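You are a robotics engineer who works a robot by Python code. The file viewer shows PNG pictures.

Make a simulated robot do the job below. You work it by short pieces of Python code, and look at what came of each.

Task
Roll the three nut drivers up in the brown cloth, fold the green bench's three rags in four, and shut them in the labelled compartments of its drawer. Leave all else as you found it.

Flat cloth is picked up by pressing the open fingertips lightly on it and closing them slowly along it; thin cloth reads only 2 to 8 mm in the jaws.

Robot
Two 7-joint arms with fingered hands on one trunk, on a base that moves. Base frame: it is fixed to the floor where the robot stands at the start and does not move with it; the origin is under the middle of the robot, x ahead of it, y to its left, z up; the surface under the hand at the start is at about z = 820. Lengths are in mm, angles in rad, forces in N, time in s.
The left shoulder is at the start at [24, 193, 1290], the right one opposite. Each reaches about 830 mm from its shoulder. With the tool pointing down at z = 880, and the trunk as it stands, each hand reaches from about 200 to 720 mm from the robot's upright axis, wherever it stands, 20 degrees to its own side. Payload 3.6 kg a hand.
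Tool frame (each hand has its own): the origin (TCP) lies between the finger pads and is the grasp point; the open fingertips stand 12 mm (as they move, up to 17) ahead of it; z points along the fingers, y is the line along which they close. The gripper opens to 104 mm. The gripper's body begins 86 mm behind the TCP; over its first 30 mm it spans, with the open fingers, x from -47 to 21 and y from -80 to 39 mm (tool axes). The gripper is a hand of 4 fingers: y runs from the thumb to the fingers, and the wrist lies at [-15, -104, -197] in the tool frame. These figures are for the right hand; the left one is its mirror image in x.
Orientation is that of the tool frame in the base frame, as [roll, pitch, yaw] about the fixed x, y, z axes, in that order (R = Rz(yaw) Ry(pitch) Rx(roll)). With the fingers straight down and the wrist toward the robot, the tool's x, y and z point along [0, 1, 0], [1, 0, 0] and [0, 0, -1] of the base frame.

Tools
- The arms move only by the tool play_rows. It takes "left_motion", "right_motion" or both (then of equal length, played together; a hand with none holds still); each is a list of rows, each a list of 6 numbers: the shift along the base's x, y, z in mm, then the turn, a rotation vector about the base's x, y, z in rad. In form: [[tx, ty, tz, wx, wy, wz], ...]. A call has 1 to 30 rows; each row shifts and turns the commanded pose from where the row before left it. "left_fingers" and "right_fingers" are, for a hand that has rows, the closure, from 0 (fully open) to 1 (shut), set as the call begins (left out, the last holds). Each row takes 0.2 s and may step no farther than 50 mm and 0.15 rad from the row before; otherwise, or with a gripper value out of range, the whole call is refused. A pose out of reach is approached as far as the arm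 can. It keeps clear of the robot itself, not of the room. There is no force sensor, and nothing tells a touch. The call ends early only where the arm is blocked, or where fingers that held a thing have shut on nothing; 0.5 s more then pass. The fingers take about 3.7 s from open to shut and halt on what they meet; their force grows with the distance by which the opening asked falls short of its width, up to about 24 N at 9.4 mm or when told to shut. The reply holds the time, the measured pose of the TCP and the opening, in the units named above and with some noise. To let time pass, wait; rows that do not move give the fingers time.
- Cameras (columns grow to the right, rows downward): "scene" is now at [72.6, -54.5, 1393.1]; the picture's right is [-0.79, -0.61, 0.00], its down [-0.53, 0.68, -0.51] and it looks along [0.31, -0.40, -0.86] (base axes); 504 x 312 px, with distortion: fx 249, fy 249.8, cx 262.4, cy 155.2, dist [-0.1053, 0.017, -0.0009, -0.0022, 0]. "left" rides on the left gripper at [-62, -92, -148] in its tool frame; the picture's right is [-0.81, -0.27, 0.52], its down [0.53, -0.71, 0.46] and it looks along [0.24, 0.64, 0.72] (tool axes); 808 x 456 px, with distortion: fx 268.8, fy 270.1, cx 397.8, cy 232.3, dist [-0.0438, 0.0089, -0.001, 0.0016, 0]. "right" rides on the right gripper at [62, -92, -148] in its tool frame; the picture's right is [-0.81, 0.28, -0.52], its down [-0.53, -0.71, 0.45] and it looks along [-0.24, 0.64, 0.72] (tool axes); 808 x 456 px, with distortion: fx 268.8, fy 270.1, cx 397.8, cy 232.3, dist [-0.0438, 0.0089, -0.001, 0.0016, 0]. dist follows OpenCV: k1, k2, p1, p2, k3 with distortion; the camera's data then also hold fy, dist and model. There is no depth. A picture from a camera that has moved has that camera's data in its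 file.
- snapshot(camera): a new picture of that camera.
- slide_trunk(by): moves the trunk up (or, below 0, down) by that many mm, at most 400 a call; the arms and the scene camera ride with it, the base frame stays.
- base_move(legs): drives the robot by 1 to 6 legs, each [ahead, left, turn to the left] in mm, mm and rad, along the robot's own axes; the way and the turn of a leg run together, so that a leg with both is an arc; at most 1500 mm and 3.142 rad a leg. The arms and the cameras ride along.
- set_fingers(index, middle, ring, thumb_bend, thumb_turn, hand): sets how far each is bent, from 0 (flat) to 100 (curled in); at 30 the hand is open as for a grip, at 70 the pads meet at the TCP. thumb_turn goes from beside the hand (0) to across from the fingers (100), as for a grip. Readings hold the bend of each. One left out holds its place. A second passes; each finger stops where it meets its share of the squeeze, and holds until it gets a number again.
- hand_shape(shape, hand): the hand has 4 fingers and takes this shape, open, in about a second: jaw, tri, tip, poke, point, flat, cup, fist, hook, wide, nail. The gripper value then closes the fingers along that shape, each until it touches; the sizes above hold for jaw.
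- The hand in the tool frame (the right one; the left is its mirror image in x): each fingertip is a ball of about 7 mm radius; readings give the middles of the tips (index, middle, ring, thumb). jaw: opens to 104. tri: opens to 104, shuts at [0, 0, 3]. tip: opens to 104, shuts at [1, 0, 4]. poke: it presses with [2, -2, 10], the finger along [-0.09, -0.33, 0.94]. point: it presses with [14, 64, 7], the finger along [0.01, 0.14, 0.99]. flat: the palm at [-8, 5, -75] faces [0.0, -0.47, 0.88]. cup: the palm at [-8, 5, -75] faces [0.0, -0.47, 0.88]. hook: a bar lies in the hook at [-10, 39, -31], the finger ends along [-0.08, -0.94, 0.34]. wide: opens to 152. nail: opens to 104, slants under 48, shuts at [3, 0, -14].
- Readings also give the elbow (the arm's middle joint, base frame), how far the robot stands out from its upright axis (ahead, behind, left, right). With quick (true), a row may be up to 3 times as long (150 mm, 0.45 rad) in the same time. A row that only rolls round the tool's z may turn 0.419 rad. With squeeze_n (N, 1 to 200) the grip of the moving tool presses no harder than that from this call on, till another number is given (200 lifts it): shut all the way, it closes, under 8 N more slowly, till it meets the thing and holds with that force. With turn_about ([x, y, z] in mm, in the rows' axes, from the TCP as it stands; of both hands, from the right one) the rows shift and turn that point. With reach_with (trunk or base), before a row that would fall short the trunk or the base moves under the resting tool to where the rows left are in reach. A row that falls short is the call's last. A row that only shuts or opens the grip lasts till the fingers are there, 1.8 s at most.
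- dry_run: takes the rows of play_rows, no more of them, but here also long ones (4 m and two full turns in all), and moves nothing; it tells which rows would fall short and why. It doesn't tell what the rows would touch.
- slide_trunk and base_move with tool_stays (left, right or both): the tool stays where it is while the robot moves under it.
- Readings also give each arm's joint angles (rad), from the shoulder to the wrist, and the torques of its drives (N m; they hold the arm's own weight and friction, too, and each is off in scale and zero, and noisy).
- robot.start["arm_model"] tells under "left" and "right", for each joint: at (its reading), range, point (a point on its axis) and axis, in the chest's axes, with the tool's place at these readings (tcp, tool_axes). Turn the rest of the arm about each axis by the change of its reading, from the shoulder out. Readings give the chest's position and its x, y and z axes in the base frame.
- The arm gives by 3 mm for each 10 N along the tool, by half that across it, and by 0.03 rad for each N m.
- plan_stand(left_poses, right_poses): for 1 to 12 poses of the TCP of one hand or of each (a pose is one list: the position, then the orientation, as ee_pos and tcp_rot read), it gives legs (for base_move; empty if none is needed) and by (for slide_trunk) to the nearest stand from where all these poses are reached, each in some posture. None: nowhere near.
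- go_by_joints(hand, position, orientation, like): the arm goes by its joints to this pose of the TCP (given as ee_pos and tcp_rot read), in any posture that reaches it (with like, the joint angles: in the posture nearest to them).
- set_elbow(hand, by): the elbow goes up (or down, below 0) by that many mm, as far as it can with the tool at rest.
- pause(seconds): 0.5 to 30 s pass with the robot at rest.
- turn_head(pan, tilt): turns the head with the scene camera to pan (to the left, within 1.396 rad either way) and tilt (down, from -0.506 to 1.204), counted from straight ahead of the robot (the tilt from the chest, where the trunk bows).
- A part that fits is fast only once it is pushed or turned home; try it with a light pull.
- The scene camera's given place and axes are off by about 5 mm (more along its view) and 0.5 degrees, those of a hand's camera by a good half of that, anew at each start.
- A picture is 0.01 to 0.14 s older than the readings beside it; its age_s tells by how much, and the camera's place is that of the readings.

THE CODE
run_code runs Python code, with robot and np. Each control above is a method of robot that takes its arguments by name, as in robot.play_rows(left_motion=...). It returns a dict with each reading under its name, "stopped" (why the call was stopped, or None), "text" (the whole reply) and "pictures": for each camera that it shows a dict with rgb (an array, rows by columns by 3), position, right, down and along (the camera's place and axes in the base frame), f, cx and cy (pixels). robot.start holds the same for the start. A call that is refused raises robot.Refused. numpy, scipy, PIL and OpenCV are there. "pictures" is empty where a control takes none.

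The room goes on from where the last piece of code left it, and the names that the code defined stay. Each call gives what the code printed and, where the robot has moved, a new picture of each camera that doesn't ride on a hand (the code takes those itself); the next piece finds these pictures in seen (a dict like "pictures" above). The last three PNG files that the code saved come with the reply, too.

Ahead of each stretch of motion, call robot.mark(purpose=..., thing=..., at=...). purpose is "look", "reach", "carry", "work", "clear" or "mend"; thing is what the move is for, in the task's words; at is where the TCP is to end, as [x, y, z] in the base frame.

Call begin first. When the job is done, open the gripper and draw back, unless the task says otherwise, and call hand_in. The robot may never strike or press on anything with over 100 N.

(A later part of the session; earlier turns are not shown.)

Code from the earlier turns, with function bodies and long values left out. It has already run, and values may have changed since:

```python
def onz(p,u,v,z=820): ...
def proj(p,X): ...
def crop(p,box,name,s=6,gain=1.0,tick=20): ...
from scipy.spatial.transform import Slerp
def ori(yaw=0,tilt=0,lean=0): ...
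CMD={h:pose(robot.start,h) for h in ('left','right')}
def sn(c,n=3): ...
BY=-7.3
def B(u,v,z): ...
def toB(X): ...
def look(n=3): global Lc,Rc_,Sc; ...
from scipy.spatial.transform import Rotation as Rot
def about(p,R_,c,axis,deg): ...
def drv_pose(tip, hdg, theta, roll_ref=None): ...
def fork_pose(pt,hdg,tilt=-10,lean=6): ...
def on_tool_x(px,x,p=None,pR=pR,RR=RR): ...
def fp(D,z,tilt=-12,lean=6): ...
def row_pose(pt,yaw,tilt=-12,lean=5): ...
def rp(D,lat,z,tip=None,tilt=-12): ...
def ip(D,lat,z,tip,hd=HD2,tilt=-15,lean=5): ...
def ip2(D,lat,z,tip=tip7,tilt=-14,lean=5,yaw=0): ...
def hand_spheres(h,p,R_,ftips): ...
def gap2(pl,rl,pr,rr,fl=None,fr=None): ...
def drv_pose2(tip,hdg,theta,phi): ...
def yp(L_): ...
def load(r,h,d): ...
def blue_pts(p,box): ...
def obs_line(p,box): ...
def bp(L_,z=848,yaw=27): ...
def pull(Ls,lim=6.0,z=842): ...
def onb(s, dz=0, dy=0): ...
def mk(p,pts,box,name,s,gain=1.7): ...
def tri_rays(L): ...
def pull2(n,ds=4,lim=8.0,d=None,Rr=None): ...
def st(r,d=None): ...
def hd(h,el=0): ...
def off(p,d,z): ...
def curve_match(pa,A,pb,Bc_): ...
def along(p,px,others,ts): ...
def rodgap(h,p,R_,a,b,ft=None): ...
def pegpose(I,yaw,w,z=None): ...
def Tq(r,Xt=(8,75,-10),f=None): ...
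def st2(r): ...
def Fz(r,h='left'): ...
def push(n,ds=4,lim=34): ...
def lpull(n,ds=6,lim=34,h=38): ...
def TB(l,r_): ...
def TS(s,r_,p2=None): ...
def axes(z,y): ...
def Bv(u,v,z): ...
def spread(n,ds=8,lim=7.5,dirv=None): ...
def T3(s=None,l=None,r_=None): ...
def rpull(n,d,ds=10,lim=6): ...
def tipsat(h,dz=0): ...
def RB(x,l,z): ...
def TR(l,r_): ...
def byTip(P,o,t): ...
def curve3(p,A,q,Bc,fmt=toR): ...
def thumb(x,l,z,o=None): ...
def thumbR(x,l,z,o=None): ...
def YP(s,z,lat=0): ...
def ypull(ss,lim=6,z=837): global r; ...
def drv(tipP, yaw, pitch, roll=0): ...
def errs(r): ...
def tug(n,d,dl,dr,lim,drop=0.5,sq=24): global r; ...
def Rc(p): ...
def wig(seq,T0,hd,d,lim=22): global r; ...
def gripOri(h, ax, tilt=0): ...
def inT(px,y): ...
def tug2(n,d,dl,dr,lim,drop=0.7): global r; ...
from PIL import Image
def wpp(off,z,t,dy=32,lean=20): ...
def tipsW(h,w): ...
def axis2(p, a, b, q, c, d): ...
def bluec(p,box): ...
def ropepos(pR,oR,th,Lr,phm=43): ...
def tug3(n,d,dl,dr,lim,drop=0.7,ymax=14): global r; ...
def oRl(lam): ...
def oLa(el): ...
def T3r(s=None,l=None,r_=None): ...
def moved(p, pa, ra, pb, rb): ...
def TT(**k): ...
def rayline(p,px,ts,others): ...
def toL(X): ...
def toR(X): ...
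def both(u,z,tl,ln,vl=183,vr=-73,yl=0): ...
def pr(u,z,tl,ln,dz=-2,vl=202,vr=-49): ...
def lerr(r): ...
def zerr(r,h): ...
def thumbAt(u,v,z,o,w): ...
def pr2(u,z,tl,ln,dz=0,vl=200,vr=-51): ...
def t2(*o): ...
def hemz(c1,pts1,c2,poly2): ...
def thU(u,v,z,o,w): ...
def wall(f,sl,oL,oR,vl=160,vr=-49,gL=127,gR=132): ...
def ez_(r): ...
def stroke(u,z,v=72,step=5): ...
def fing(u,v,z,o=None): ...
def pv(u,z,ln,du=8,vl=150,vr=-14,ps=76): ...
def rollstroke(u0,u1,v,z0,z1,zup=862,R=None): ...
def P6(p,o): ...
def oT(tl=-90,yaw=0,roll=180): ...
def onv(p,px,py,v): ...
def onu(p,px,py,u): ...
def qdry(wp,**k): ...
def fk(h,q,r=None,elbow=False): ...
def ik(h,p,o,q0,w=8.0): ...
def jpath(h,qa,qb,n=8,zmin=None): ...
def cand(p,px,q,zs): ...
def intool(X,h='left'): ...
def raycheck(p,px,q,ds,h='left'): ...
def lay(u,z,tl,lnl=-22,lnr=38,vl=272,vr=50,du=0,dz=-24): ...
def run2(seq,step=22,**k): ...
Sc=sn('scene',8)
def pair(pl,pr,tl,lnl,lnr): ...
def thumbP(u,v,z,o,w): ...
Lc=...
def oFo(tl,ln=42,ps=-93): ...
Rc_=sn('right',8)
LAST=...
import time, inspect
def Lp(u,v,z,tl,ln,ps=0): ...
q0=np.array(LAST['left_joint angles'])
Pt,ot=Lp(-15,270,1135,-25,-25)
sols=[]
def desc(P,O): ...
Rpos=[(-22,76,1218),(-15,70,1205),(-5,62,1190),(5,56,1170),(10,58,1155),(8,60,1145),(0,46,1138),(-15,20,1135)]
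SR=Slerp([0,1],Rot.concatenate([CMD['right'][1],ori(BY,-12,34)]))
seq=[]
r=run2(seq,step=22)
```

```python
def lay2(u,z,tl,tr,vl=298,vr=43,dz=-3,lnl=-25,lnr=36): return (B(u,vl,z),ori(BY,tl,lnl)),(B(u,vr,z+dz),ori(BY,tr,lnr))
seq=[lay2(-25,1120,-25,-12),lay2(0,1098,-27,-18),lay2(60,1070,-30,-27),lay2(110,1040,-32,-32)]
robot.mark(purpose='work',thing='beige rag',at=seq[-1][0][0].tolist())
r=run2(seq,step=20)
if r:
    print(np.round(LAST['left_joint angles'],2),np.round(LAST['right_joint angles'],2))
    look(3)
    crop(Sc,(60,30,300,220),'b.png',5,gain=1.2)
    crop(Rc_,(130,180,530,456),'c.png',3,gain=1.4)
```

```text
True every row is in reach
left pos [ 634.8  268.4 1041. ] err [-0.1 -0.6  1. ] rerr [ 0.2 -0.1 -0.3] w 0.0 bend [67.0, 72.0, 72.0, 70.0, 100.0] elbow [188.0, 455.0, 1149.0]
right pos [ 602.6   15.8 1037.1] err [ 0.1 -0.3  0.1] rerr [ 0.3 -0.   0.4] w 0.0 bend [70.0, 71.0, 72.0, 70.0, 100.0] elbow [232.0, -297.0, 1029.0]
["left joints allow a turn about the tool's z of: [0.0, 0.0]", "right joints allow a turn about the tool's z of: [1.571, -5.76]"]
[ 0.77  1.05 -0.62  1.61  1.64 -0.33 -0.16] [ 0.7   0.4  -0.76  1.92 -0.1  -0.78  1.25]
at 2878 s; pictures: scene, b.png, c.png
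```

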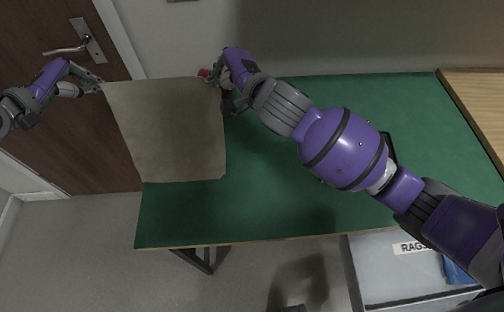

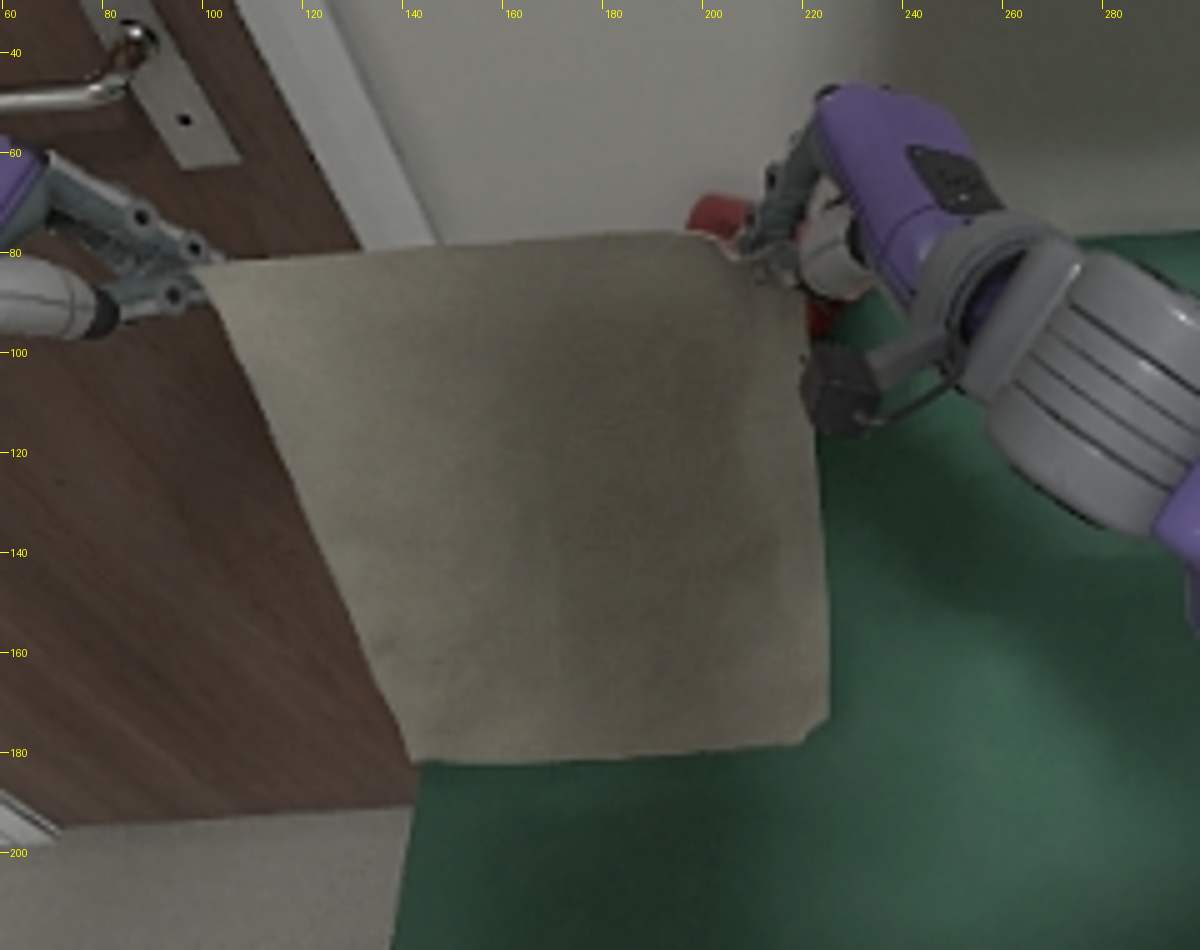

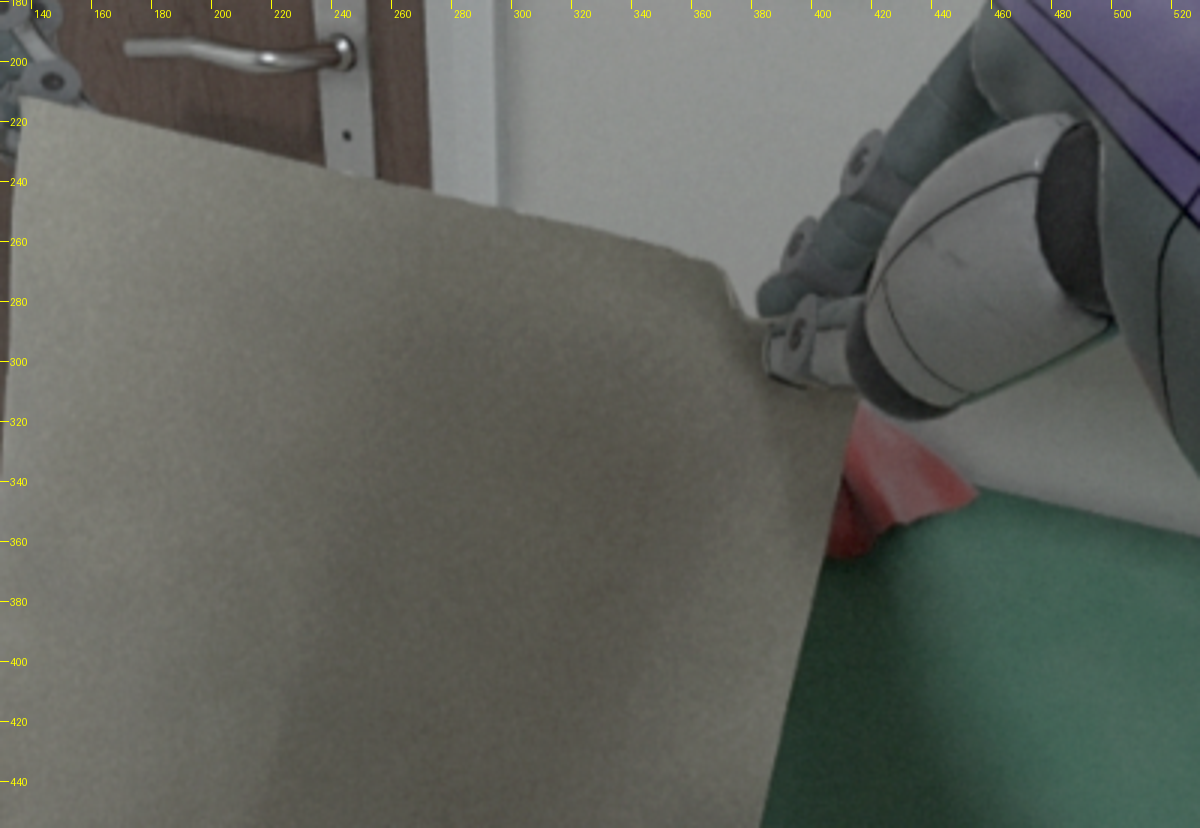

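```python
for px in [(141.5,182),(160,182),(190,180.5),(220,178),(225.5,173),(225.3,150),(134,166)]:
    print(px,toB(onz(Sc,*px,823)).round())
crop(Sc,(120,140,250,200),'b.png',9,gain=1.3)
crop(Lc,(380,150,808,456),'a.png',3,gain=1.4)
```

```text
(141.5, 182) [-18. 261. 823.]
(160, 182) [-21. 211. 823.]
(190, 180.5) [-22. 132. 823.]
(220, 178) [-20.  54. 823.]
(225.5, 173) [ -6.  40. 823.]
(225.3, 150) [ 67.  41. 823.]
(134, 166) [ 32. 292. 823.]
at 2878 s; pictures: b.png, a.png
```

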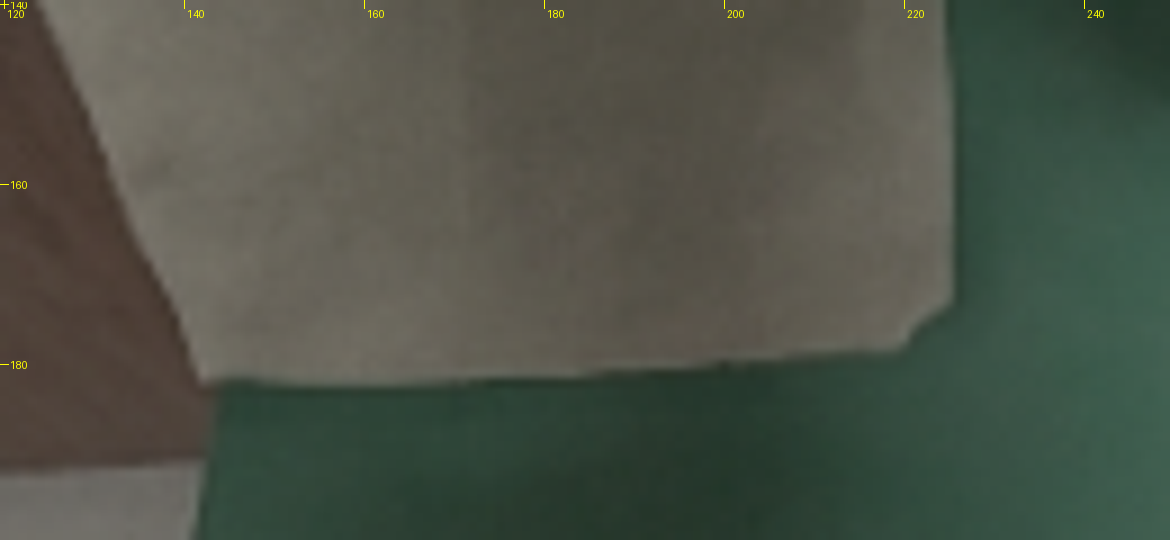

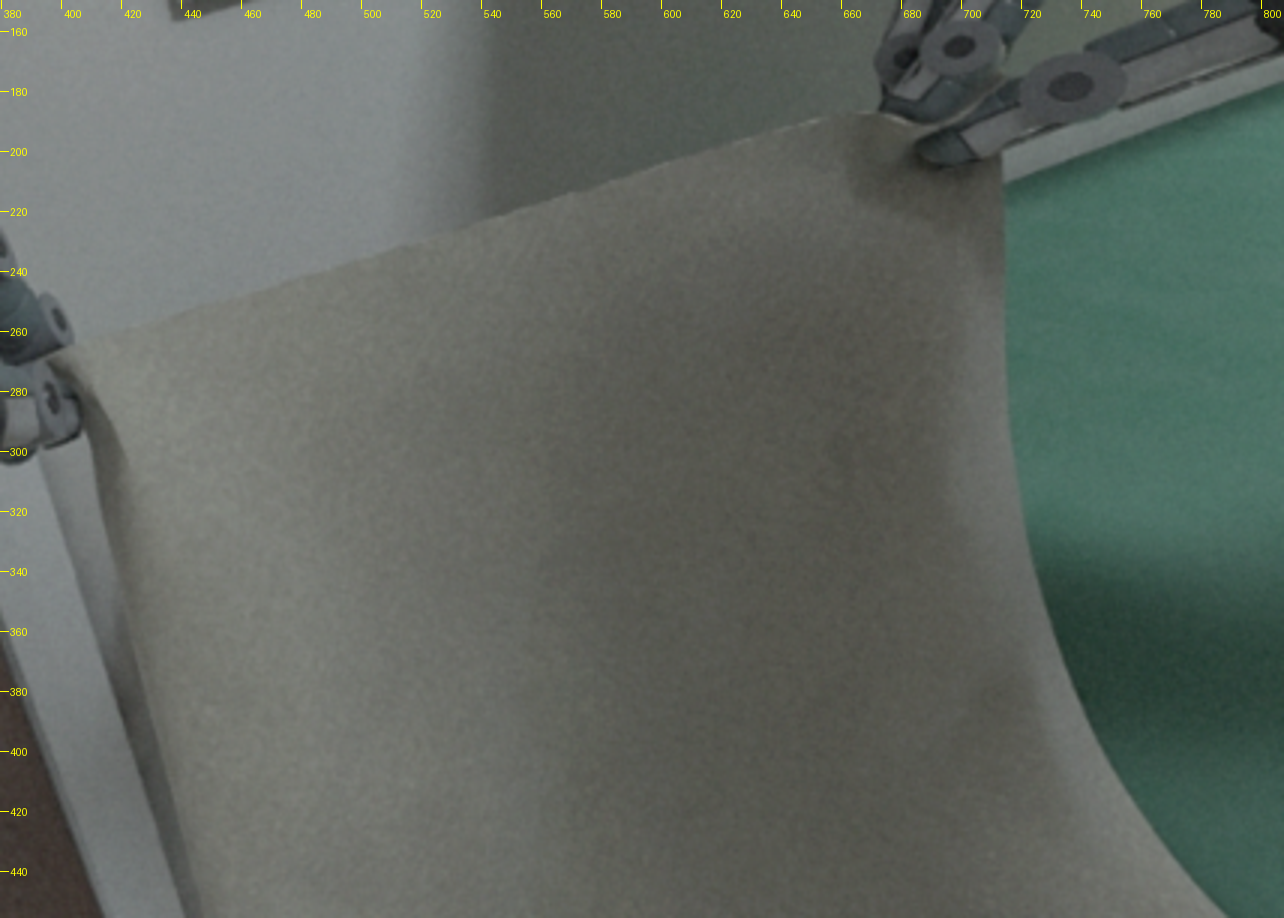

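```python
seq=[lay2(145,1008,-34,-34,vl=296,vr=41),lay2(168,975,-36,-36,vl=294,vr=39)]
robot.mark(purpose='work',thing='beige rag',at=seq[-1][0][0].tolist())
r=run2(seq,step=18)
if r:
    look(3)
    crop(Sc,(90,60,270,200),'b.png',6,gain=1.2)
    crop(Lc,(380,150,808,456),'a.png',3,gain=1.4)
    for px in [(141.5,182),(160,182),(190,180.5),(220,178),(225.5,173)]: print(px,toB(onz(Sc,*px,823)).round())
```

```text
True every row is in reach
left pos [692.6 257.5 975.5] err [ 0.7 -0.2  0.5] rerr [ 0.1 -0.  -0.2] w 0.0 bend [67.0, 72.0, 72.0, 70.0, 100.0] elbow [233.0, 380.0, 1083.0]
right pos [659.7   5.  971. ] err [ 0.2  0.3 -1. ] rerr [-0.1  0.1  0.3] w 0.0 bend [70.0, 71.0, 72.0, 70.0, 100.0] elbow [235.0, -267.0, 1020.0]
["left joints allow a turn about the tool's z of: [0.698, 0.0]", "right joints allow a turn about the tool's z of: [1.396, -5.585]"]
(141.5, 182) [-18. 261. 823.]
(160, 182) [-21. 211. 823.]
(190, 180.5) [-22. 132. 823.]
(220, 178) [-20.  54. 823.]
(225.5, 173) [ -6.  40. 823.]
at 2880 s; pictures: scene, b.png, a.png
```

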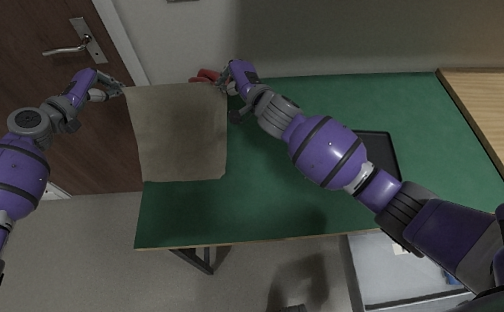

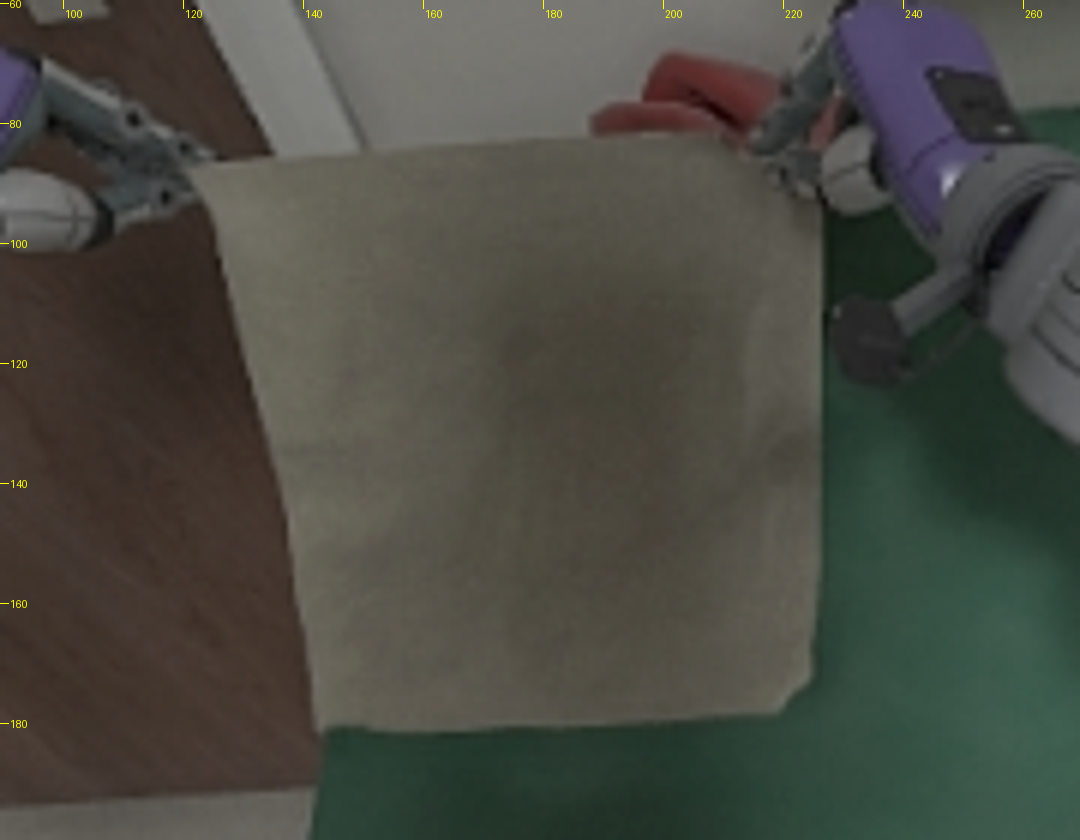

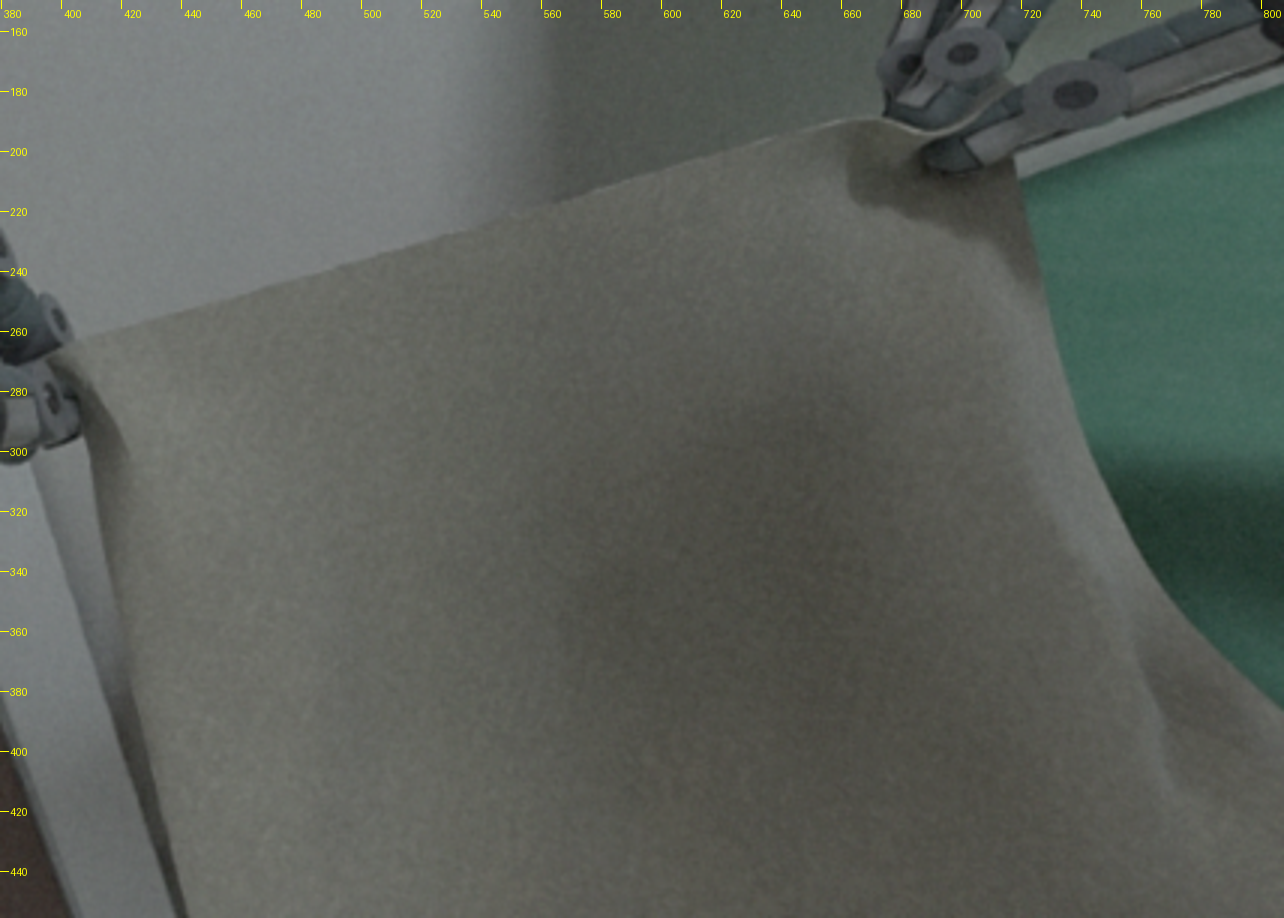

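```python
def pr2(u,z,tl,vl=292,vr=38,dz=0,du=0,lnl=-25,lnr=36): return pair((u,vl,z),(u+du,vr,z+dz),tl,lnl,lnr)
seq=[pr2(158,955,-37),pr2(108,927,-38),pr2(55,895,-38),pr2(25,872,-38)]
robot.mark(purpose='work',thing='beige rag',at=seq[-1][0][0].tolist())
r=run2(seq,step=16)
if r:
    look(3)
    crop(Sc,(90,100,270,220),'b.png',6,gain=1.2)
    crop(Lc,(330,150,808,456),'a.png',3,gain=1.4)
    crop(Rc_,(60,150,560,456),'c.png',3,gain=1.4)
```

```text
True every row is in reach
left pos [550.2 273.7 873. ] err [ 0.4 -0.2  1. ] rerr [ 0.  -0.4 -0.1] w 0.0 bend [67.0, 72.0, 72.0, 70.0, 100.0] elbow [98.0, 363.0, 1021.0]
right pos [517.4  21.8 871.4] err [-0.1 -0.1 -0.6] rerr [-0.  -0.2  0.2] w 0.0 bend [70.0, 71.0, 72.0, 70.0, 100.0] elbow [69.0, -206.0, 971.0]
["left joints allow a turn about the tool's z of: [2.269, -0.873]", "right joints allow a turn about the tool's z of: [0.0, -5.236]"]
at 2883 s; pictures: scene, b.png, a.png, c.png
```

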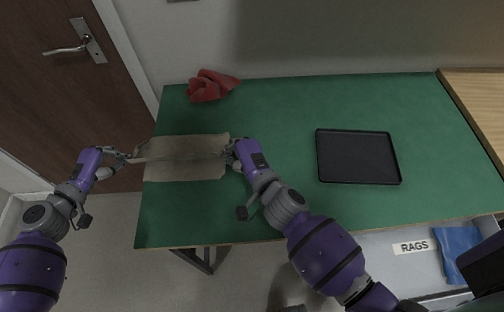

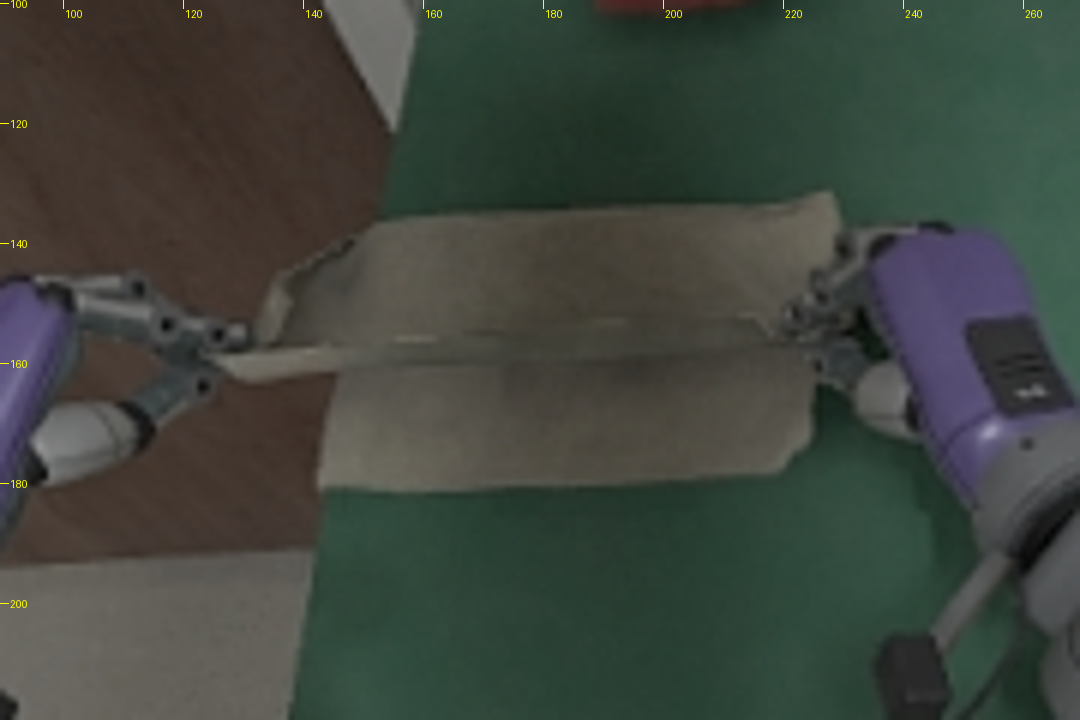

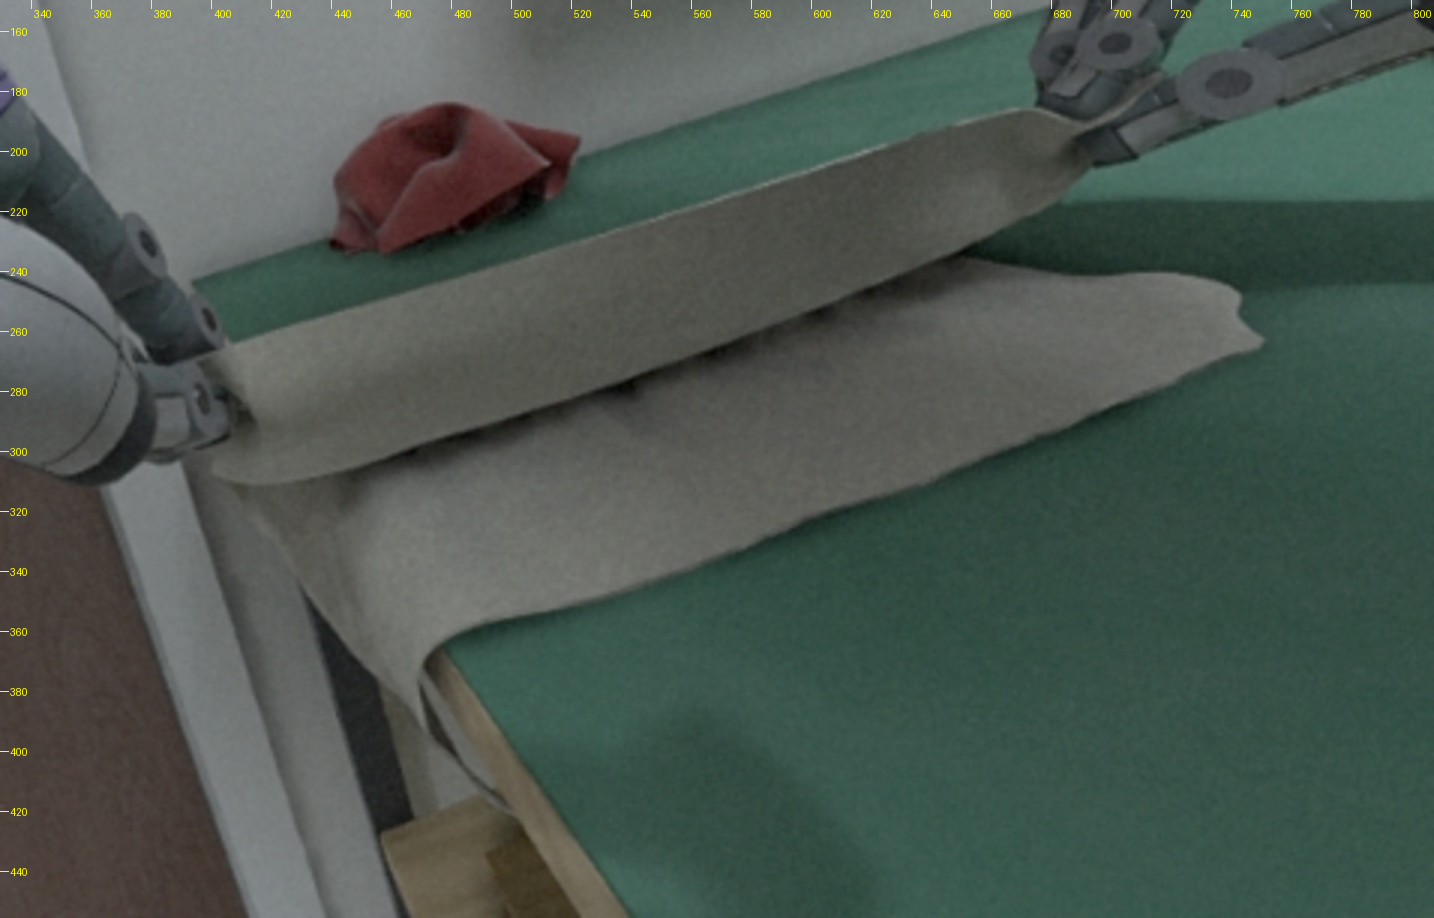

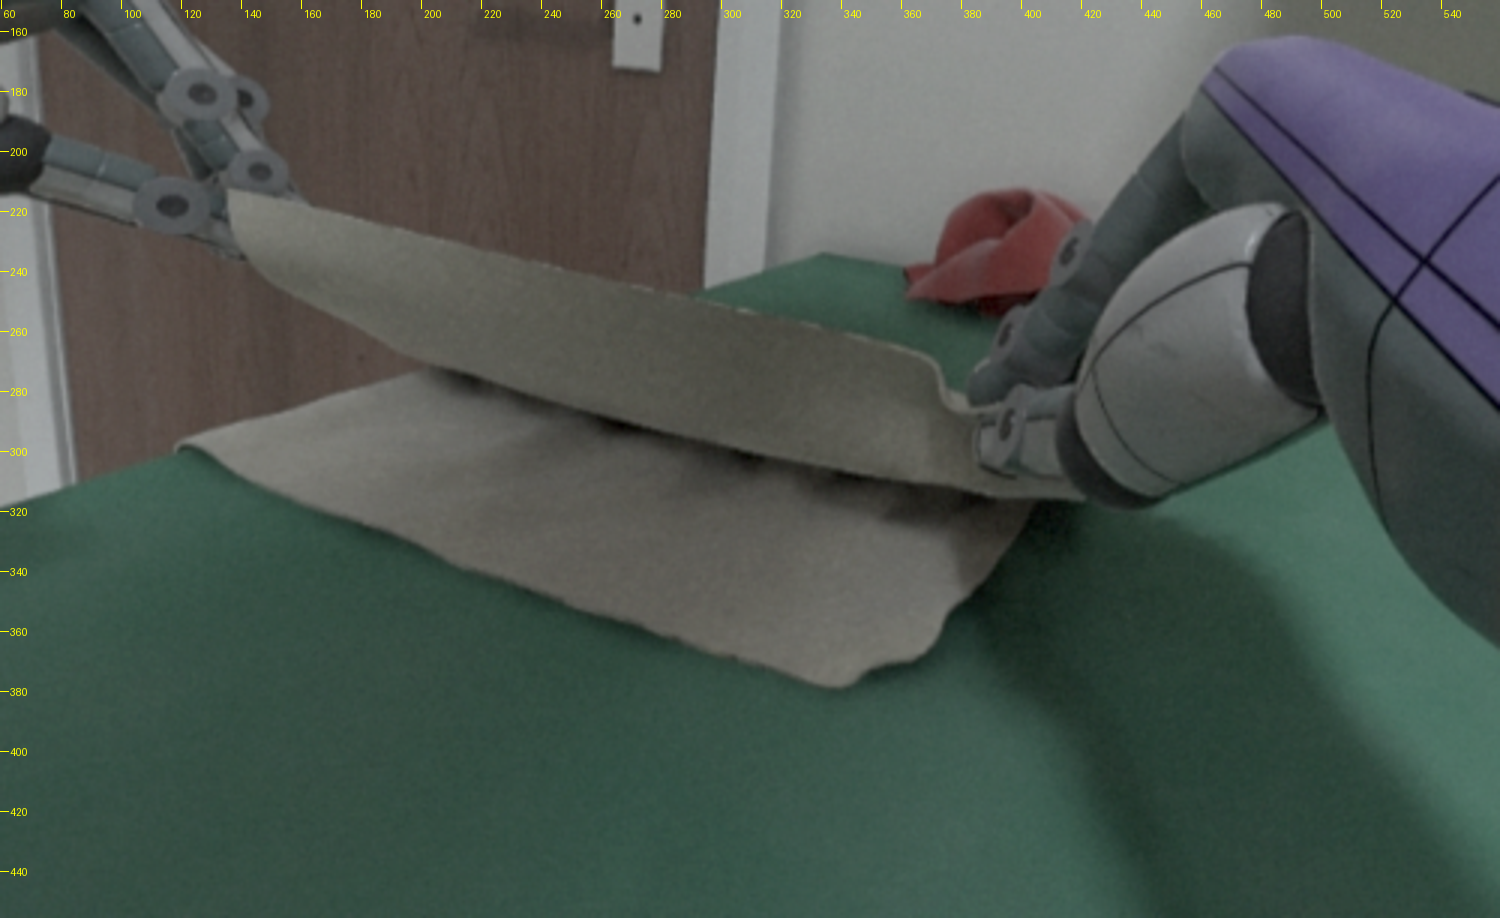

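```python
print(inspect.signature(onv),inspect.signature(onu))
for px in [(474,400),(469,378),(478,362),(440,358),(415,318)]:
    print(px,[toB(onv(Lc,*px,v)).round() for v in (258,264,272)])
print('corner', t2((Lc,(750.5,263.5)),(Rc_,(339,378))), t2((Lc,(743,248)),(Rc_,(366,368))), t2((Sc,(219.5,178)),(Rc_,(339,378))), t2((Sc,(224.7,172.5)),(Rc_,(366,368))))
crop(Rc_,(300,300,440,400),'c.png',8,gain=1.5)
crop(Lc,(640,210,780,300),'a.png',8,gain=1.5)
crop(Lc,(380,280,520,440),'b.png',6,gain=1.6)
```

```text
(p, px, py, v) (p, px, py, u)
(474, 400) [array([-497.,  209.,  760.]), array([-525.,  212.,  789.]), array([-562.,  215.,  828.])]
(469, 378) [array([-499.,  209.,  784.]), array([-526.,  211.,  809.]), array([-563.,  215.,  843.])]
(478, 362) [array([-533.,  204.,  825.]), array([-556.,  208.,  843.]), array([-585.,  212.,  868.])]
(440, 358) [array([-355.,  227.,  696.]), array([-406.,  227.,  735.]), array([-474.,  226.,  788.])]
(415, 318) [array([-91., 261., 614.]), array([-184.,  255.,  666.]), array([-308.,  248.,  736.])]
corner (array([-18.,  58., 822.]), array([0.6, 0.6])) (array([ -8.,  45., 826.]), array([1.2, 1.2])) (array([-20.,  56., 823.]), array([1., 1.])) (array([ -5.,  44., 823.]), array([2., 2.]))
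at 2883 s; pictures: c.png, a.png, b.png
```

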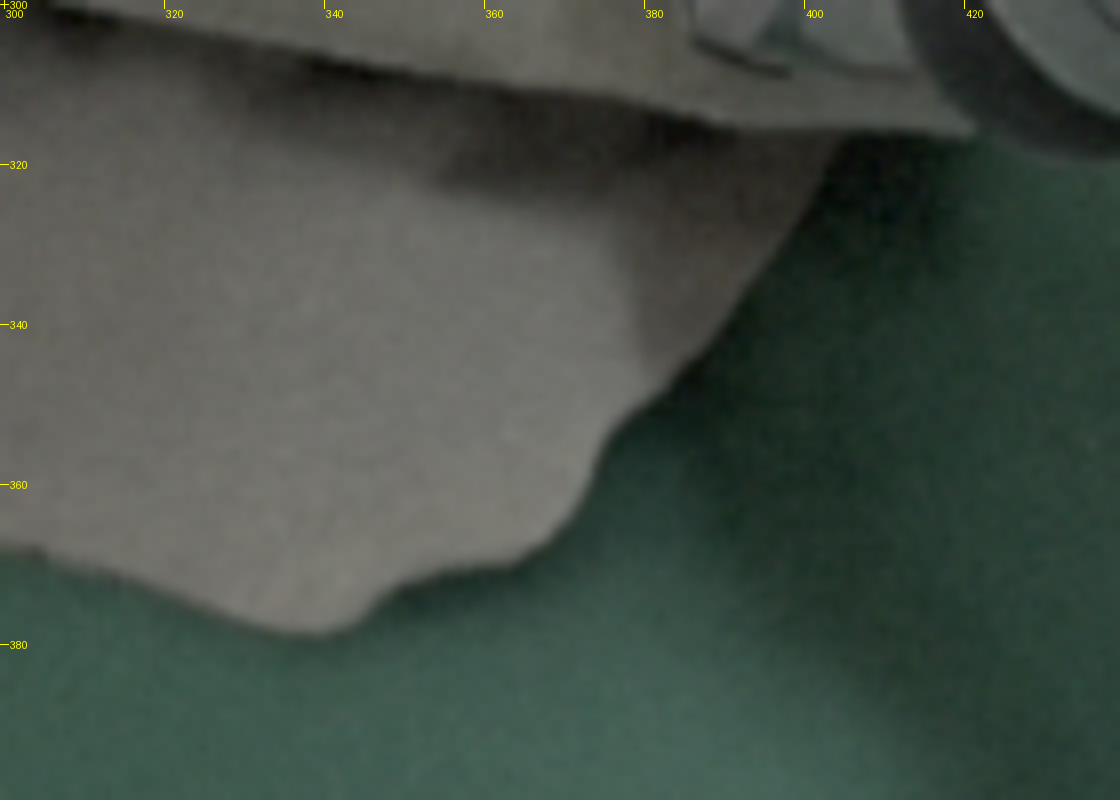

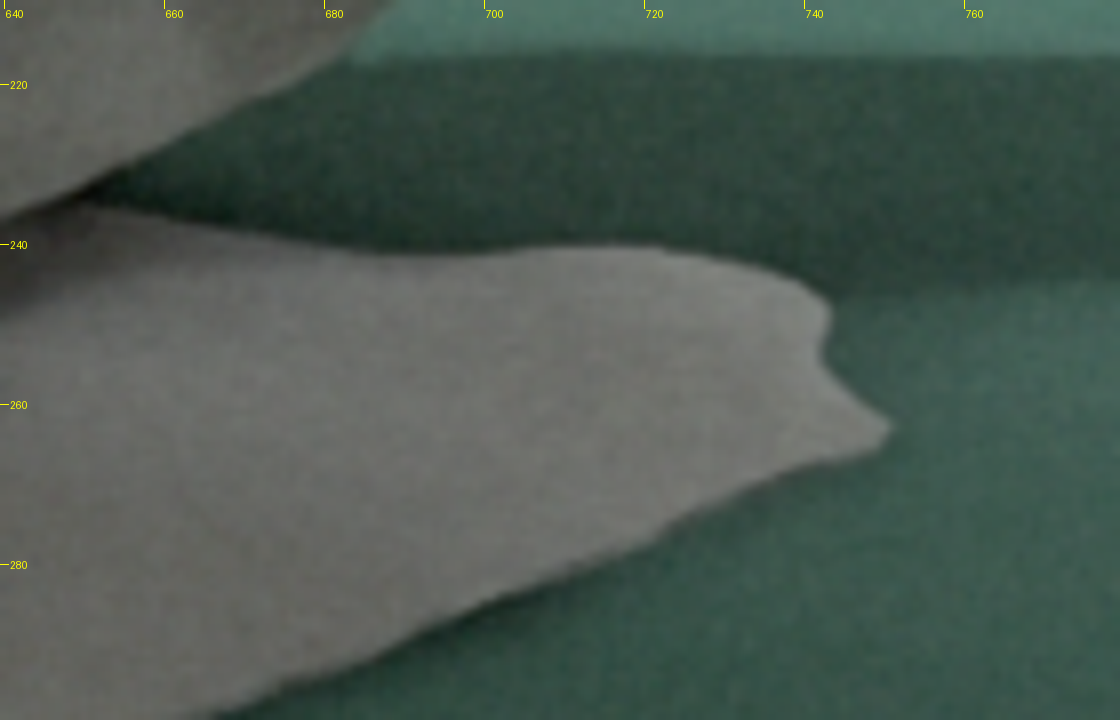

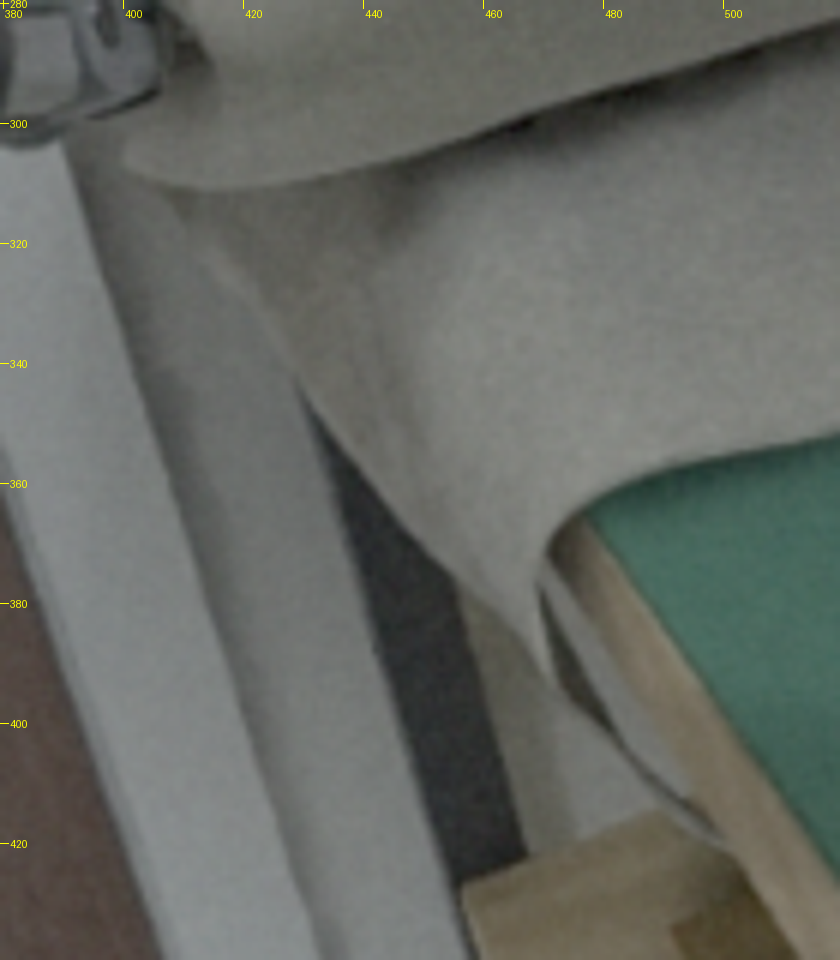

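```python
for px in [(471,393),(469,378),(472,367),(480,360)]:
    print(px,[np.round(onu(Lc,*px,u)) for u in (-22,-15,-5)])
for px,u in [((440,358),20),((440,358),40),((415,318),60),((415,318),90)]: print(px,np.round(onu(Lc,*px,u)))
print('right edge')
for px in [(404,318),(392,337),(375,354),(366,368)]: print(px,toB(onz(Rc_,*px,823)).round(),toB(onz(Rc_,*px,828)).round())
for px in [(650,235),(680,240),(700,241),(720,240.5),(738,245)]: print(px,toB(onz(Lc,*px,823)).round(),toB(onz(Lc,*px,830)).round())
print('crease',[toB(onz(Sc,*px,830)).round() for px in [(228,131.5),(190,134),(153,136.5)]])
print('top corner R',t2((Lc,(718,173)),(Sc,(229,157))))
```

```text
(471, 393) [array([-22., 268., 812.]), array([-15., 267., 805.]), array([ -5., 265., 795.])]
(469, 378) [array([-22., 267., 822.]), array([-15., 266., 816.]), array([ -5., 263., 807.])]
(472, 367) [array([-22., 264., 829.]), array([-15., 262., 823.]), array([ -5., 260., 814.])]
(480, 360) [array([-22., 259., 831.]), array([-15., 256., 825.]), array([ -5., 254., 817.])]
(440, 358) [ 20. 275. 809.]
(440, 358) [ 40. 273. 793.]
(415, 318) [ 60. 282. 823.]
(415, 318) [ 90. 280. 806.]
right edge
(404, 318) [ 68.  40. 823.] [ 59.  38. 828.]
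(392, 337) [ 35.  41. 823.] [ 27.  39. 828.]
(375, 354) [ 10.  45. 823.] [  3.  43. 828.]
(366, 368) [ -6.  46. 823.] [-12.  44. 828.]
(650, 235) [ 61.  40. 823.] [ 49.  55. 830.]
(680, 240) [ 36.  40. 823.] [ 25.  55. 830.]
(700, 241) [ 24.  36. 823.] [ 14.  51. 830.]
(720, 240.5) [ 15.  29. 823.] [  6.  45. 830.]
(738, 245) [  3.  32. 823.] [ -6.  48. 830.]
crease [array([126.,  34., 830.]), array([125., 143., 830.]), array([125., 252., 830.])]
top corner R (array([ 13.,  26., 876.]), array([4.1, 4.1]))
at 2883 s; pictures: none, as the robot has not moved
```

```python
Sc=sn('scene',12)
im=Sc['rgb'][122:190,190:250].astype(float).mean(2)
im=np.clip((im-55)/(125-55),0,1)*255
Image.fromarray(im.astype(np.uint8)).resize((60*16,68*16),Image.BICUBIC).save('a.png')
im=Sc['rgb'][122:190,118:178].astype(float).mean(2)
im=np.clip((im-45)/(125-45),0,1)*255
Image.fromarray(im.astype(np.uint8)).resize((60*16,68*16),Image.BICUBIC).save('b.png')
```

```text
at 2883 s; pictures: a.png, b.png
```

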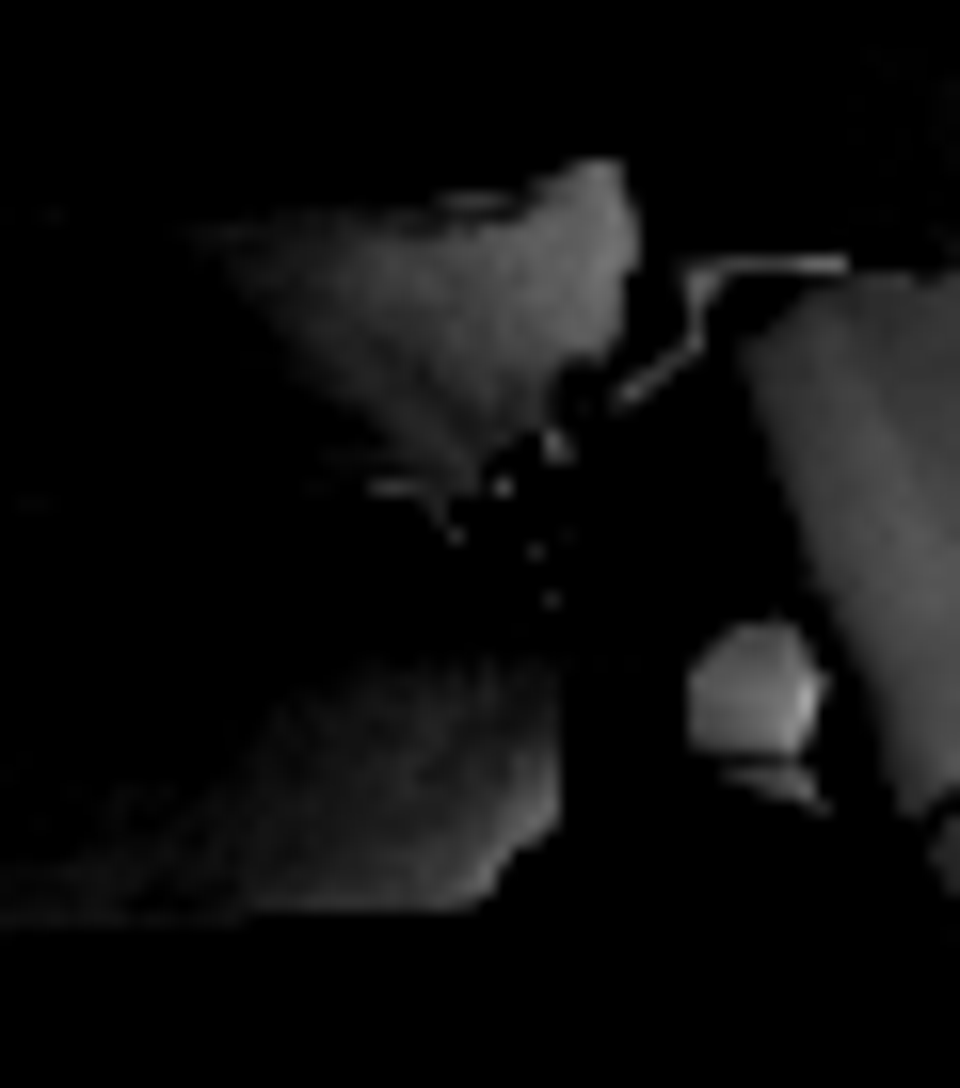

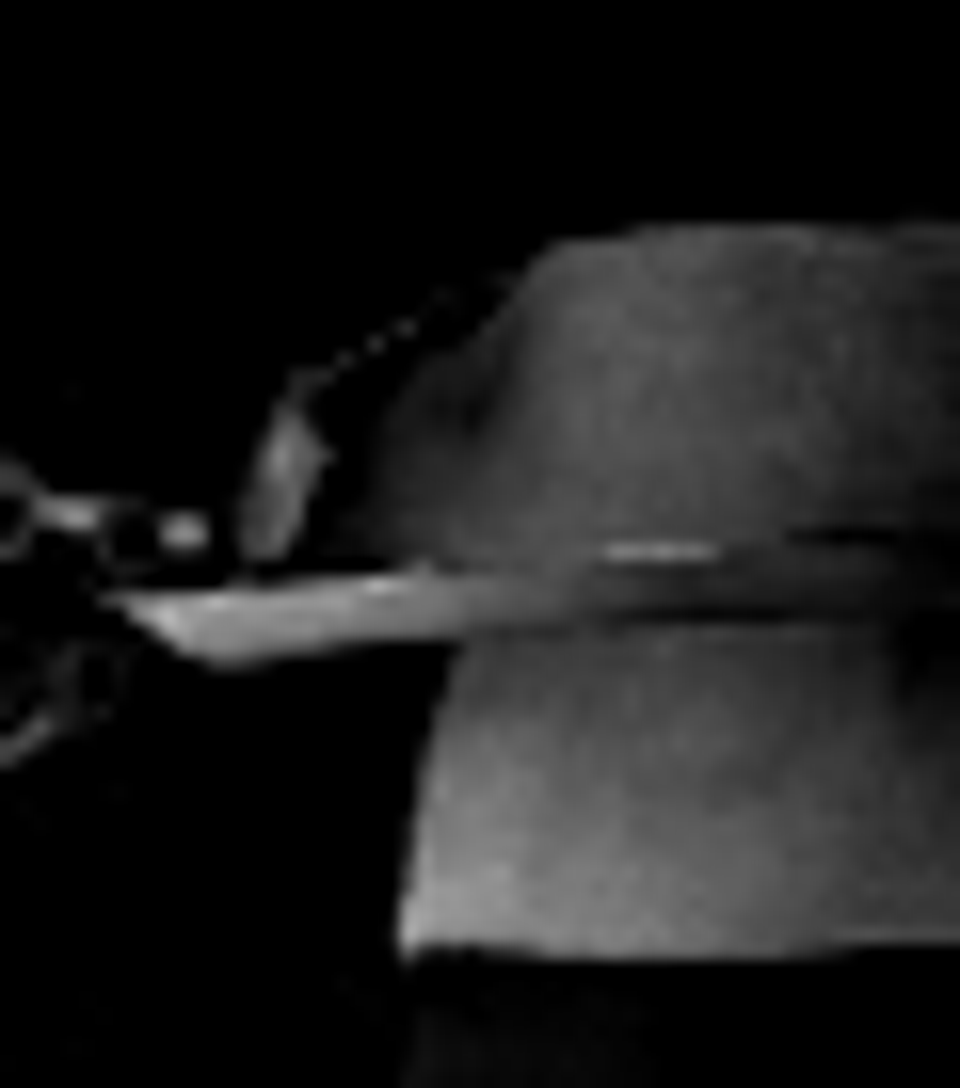

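```python
Lc=sn('left',12)
crop(Lc,(430,340,540,456),'b.png',9,gain=1.7)
for px in [(481,402),(490,413),(500,421)]:
    print(px,[np.round(onu(Lc,*px,u)) for u in (-22,-15,0,20)])
print(toB(np.array(Lc['position'])).round())
for z in (820,791): print([np.round(proj(Lc,B(u,256,z))) for u in (-20,-40,-60)])
```

```text
(481, 402) [array([-22., 264., 804.]), array([-15., 262., 796.]), array([  0., 258., 780.]), array([ 20., 253., 758.])]
(490, 413) [array([-22., 260., 793.]), array([-15., 258., 785.]), array([  0., 254., 768.]), array([ 20., 248., 745.])]
(500, 421) [array([-22., 255., 785.]), array([-15., 253., 776.]), array([  0., 248., 758.]), array([ 20., 242., 734.])]
[-151.  296.  942.]
[array([486., 372.]), array([504., 398.]), array([527., 432.])]
[array([495., 411.]), array([513., 440.]), array([537., 478.])]
at 2883 s; pictures: b.png
```

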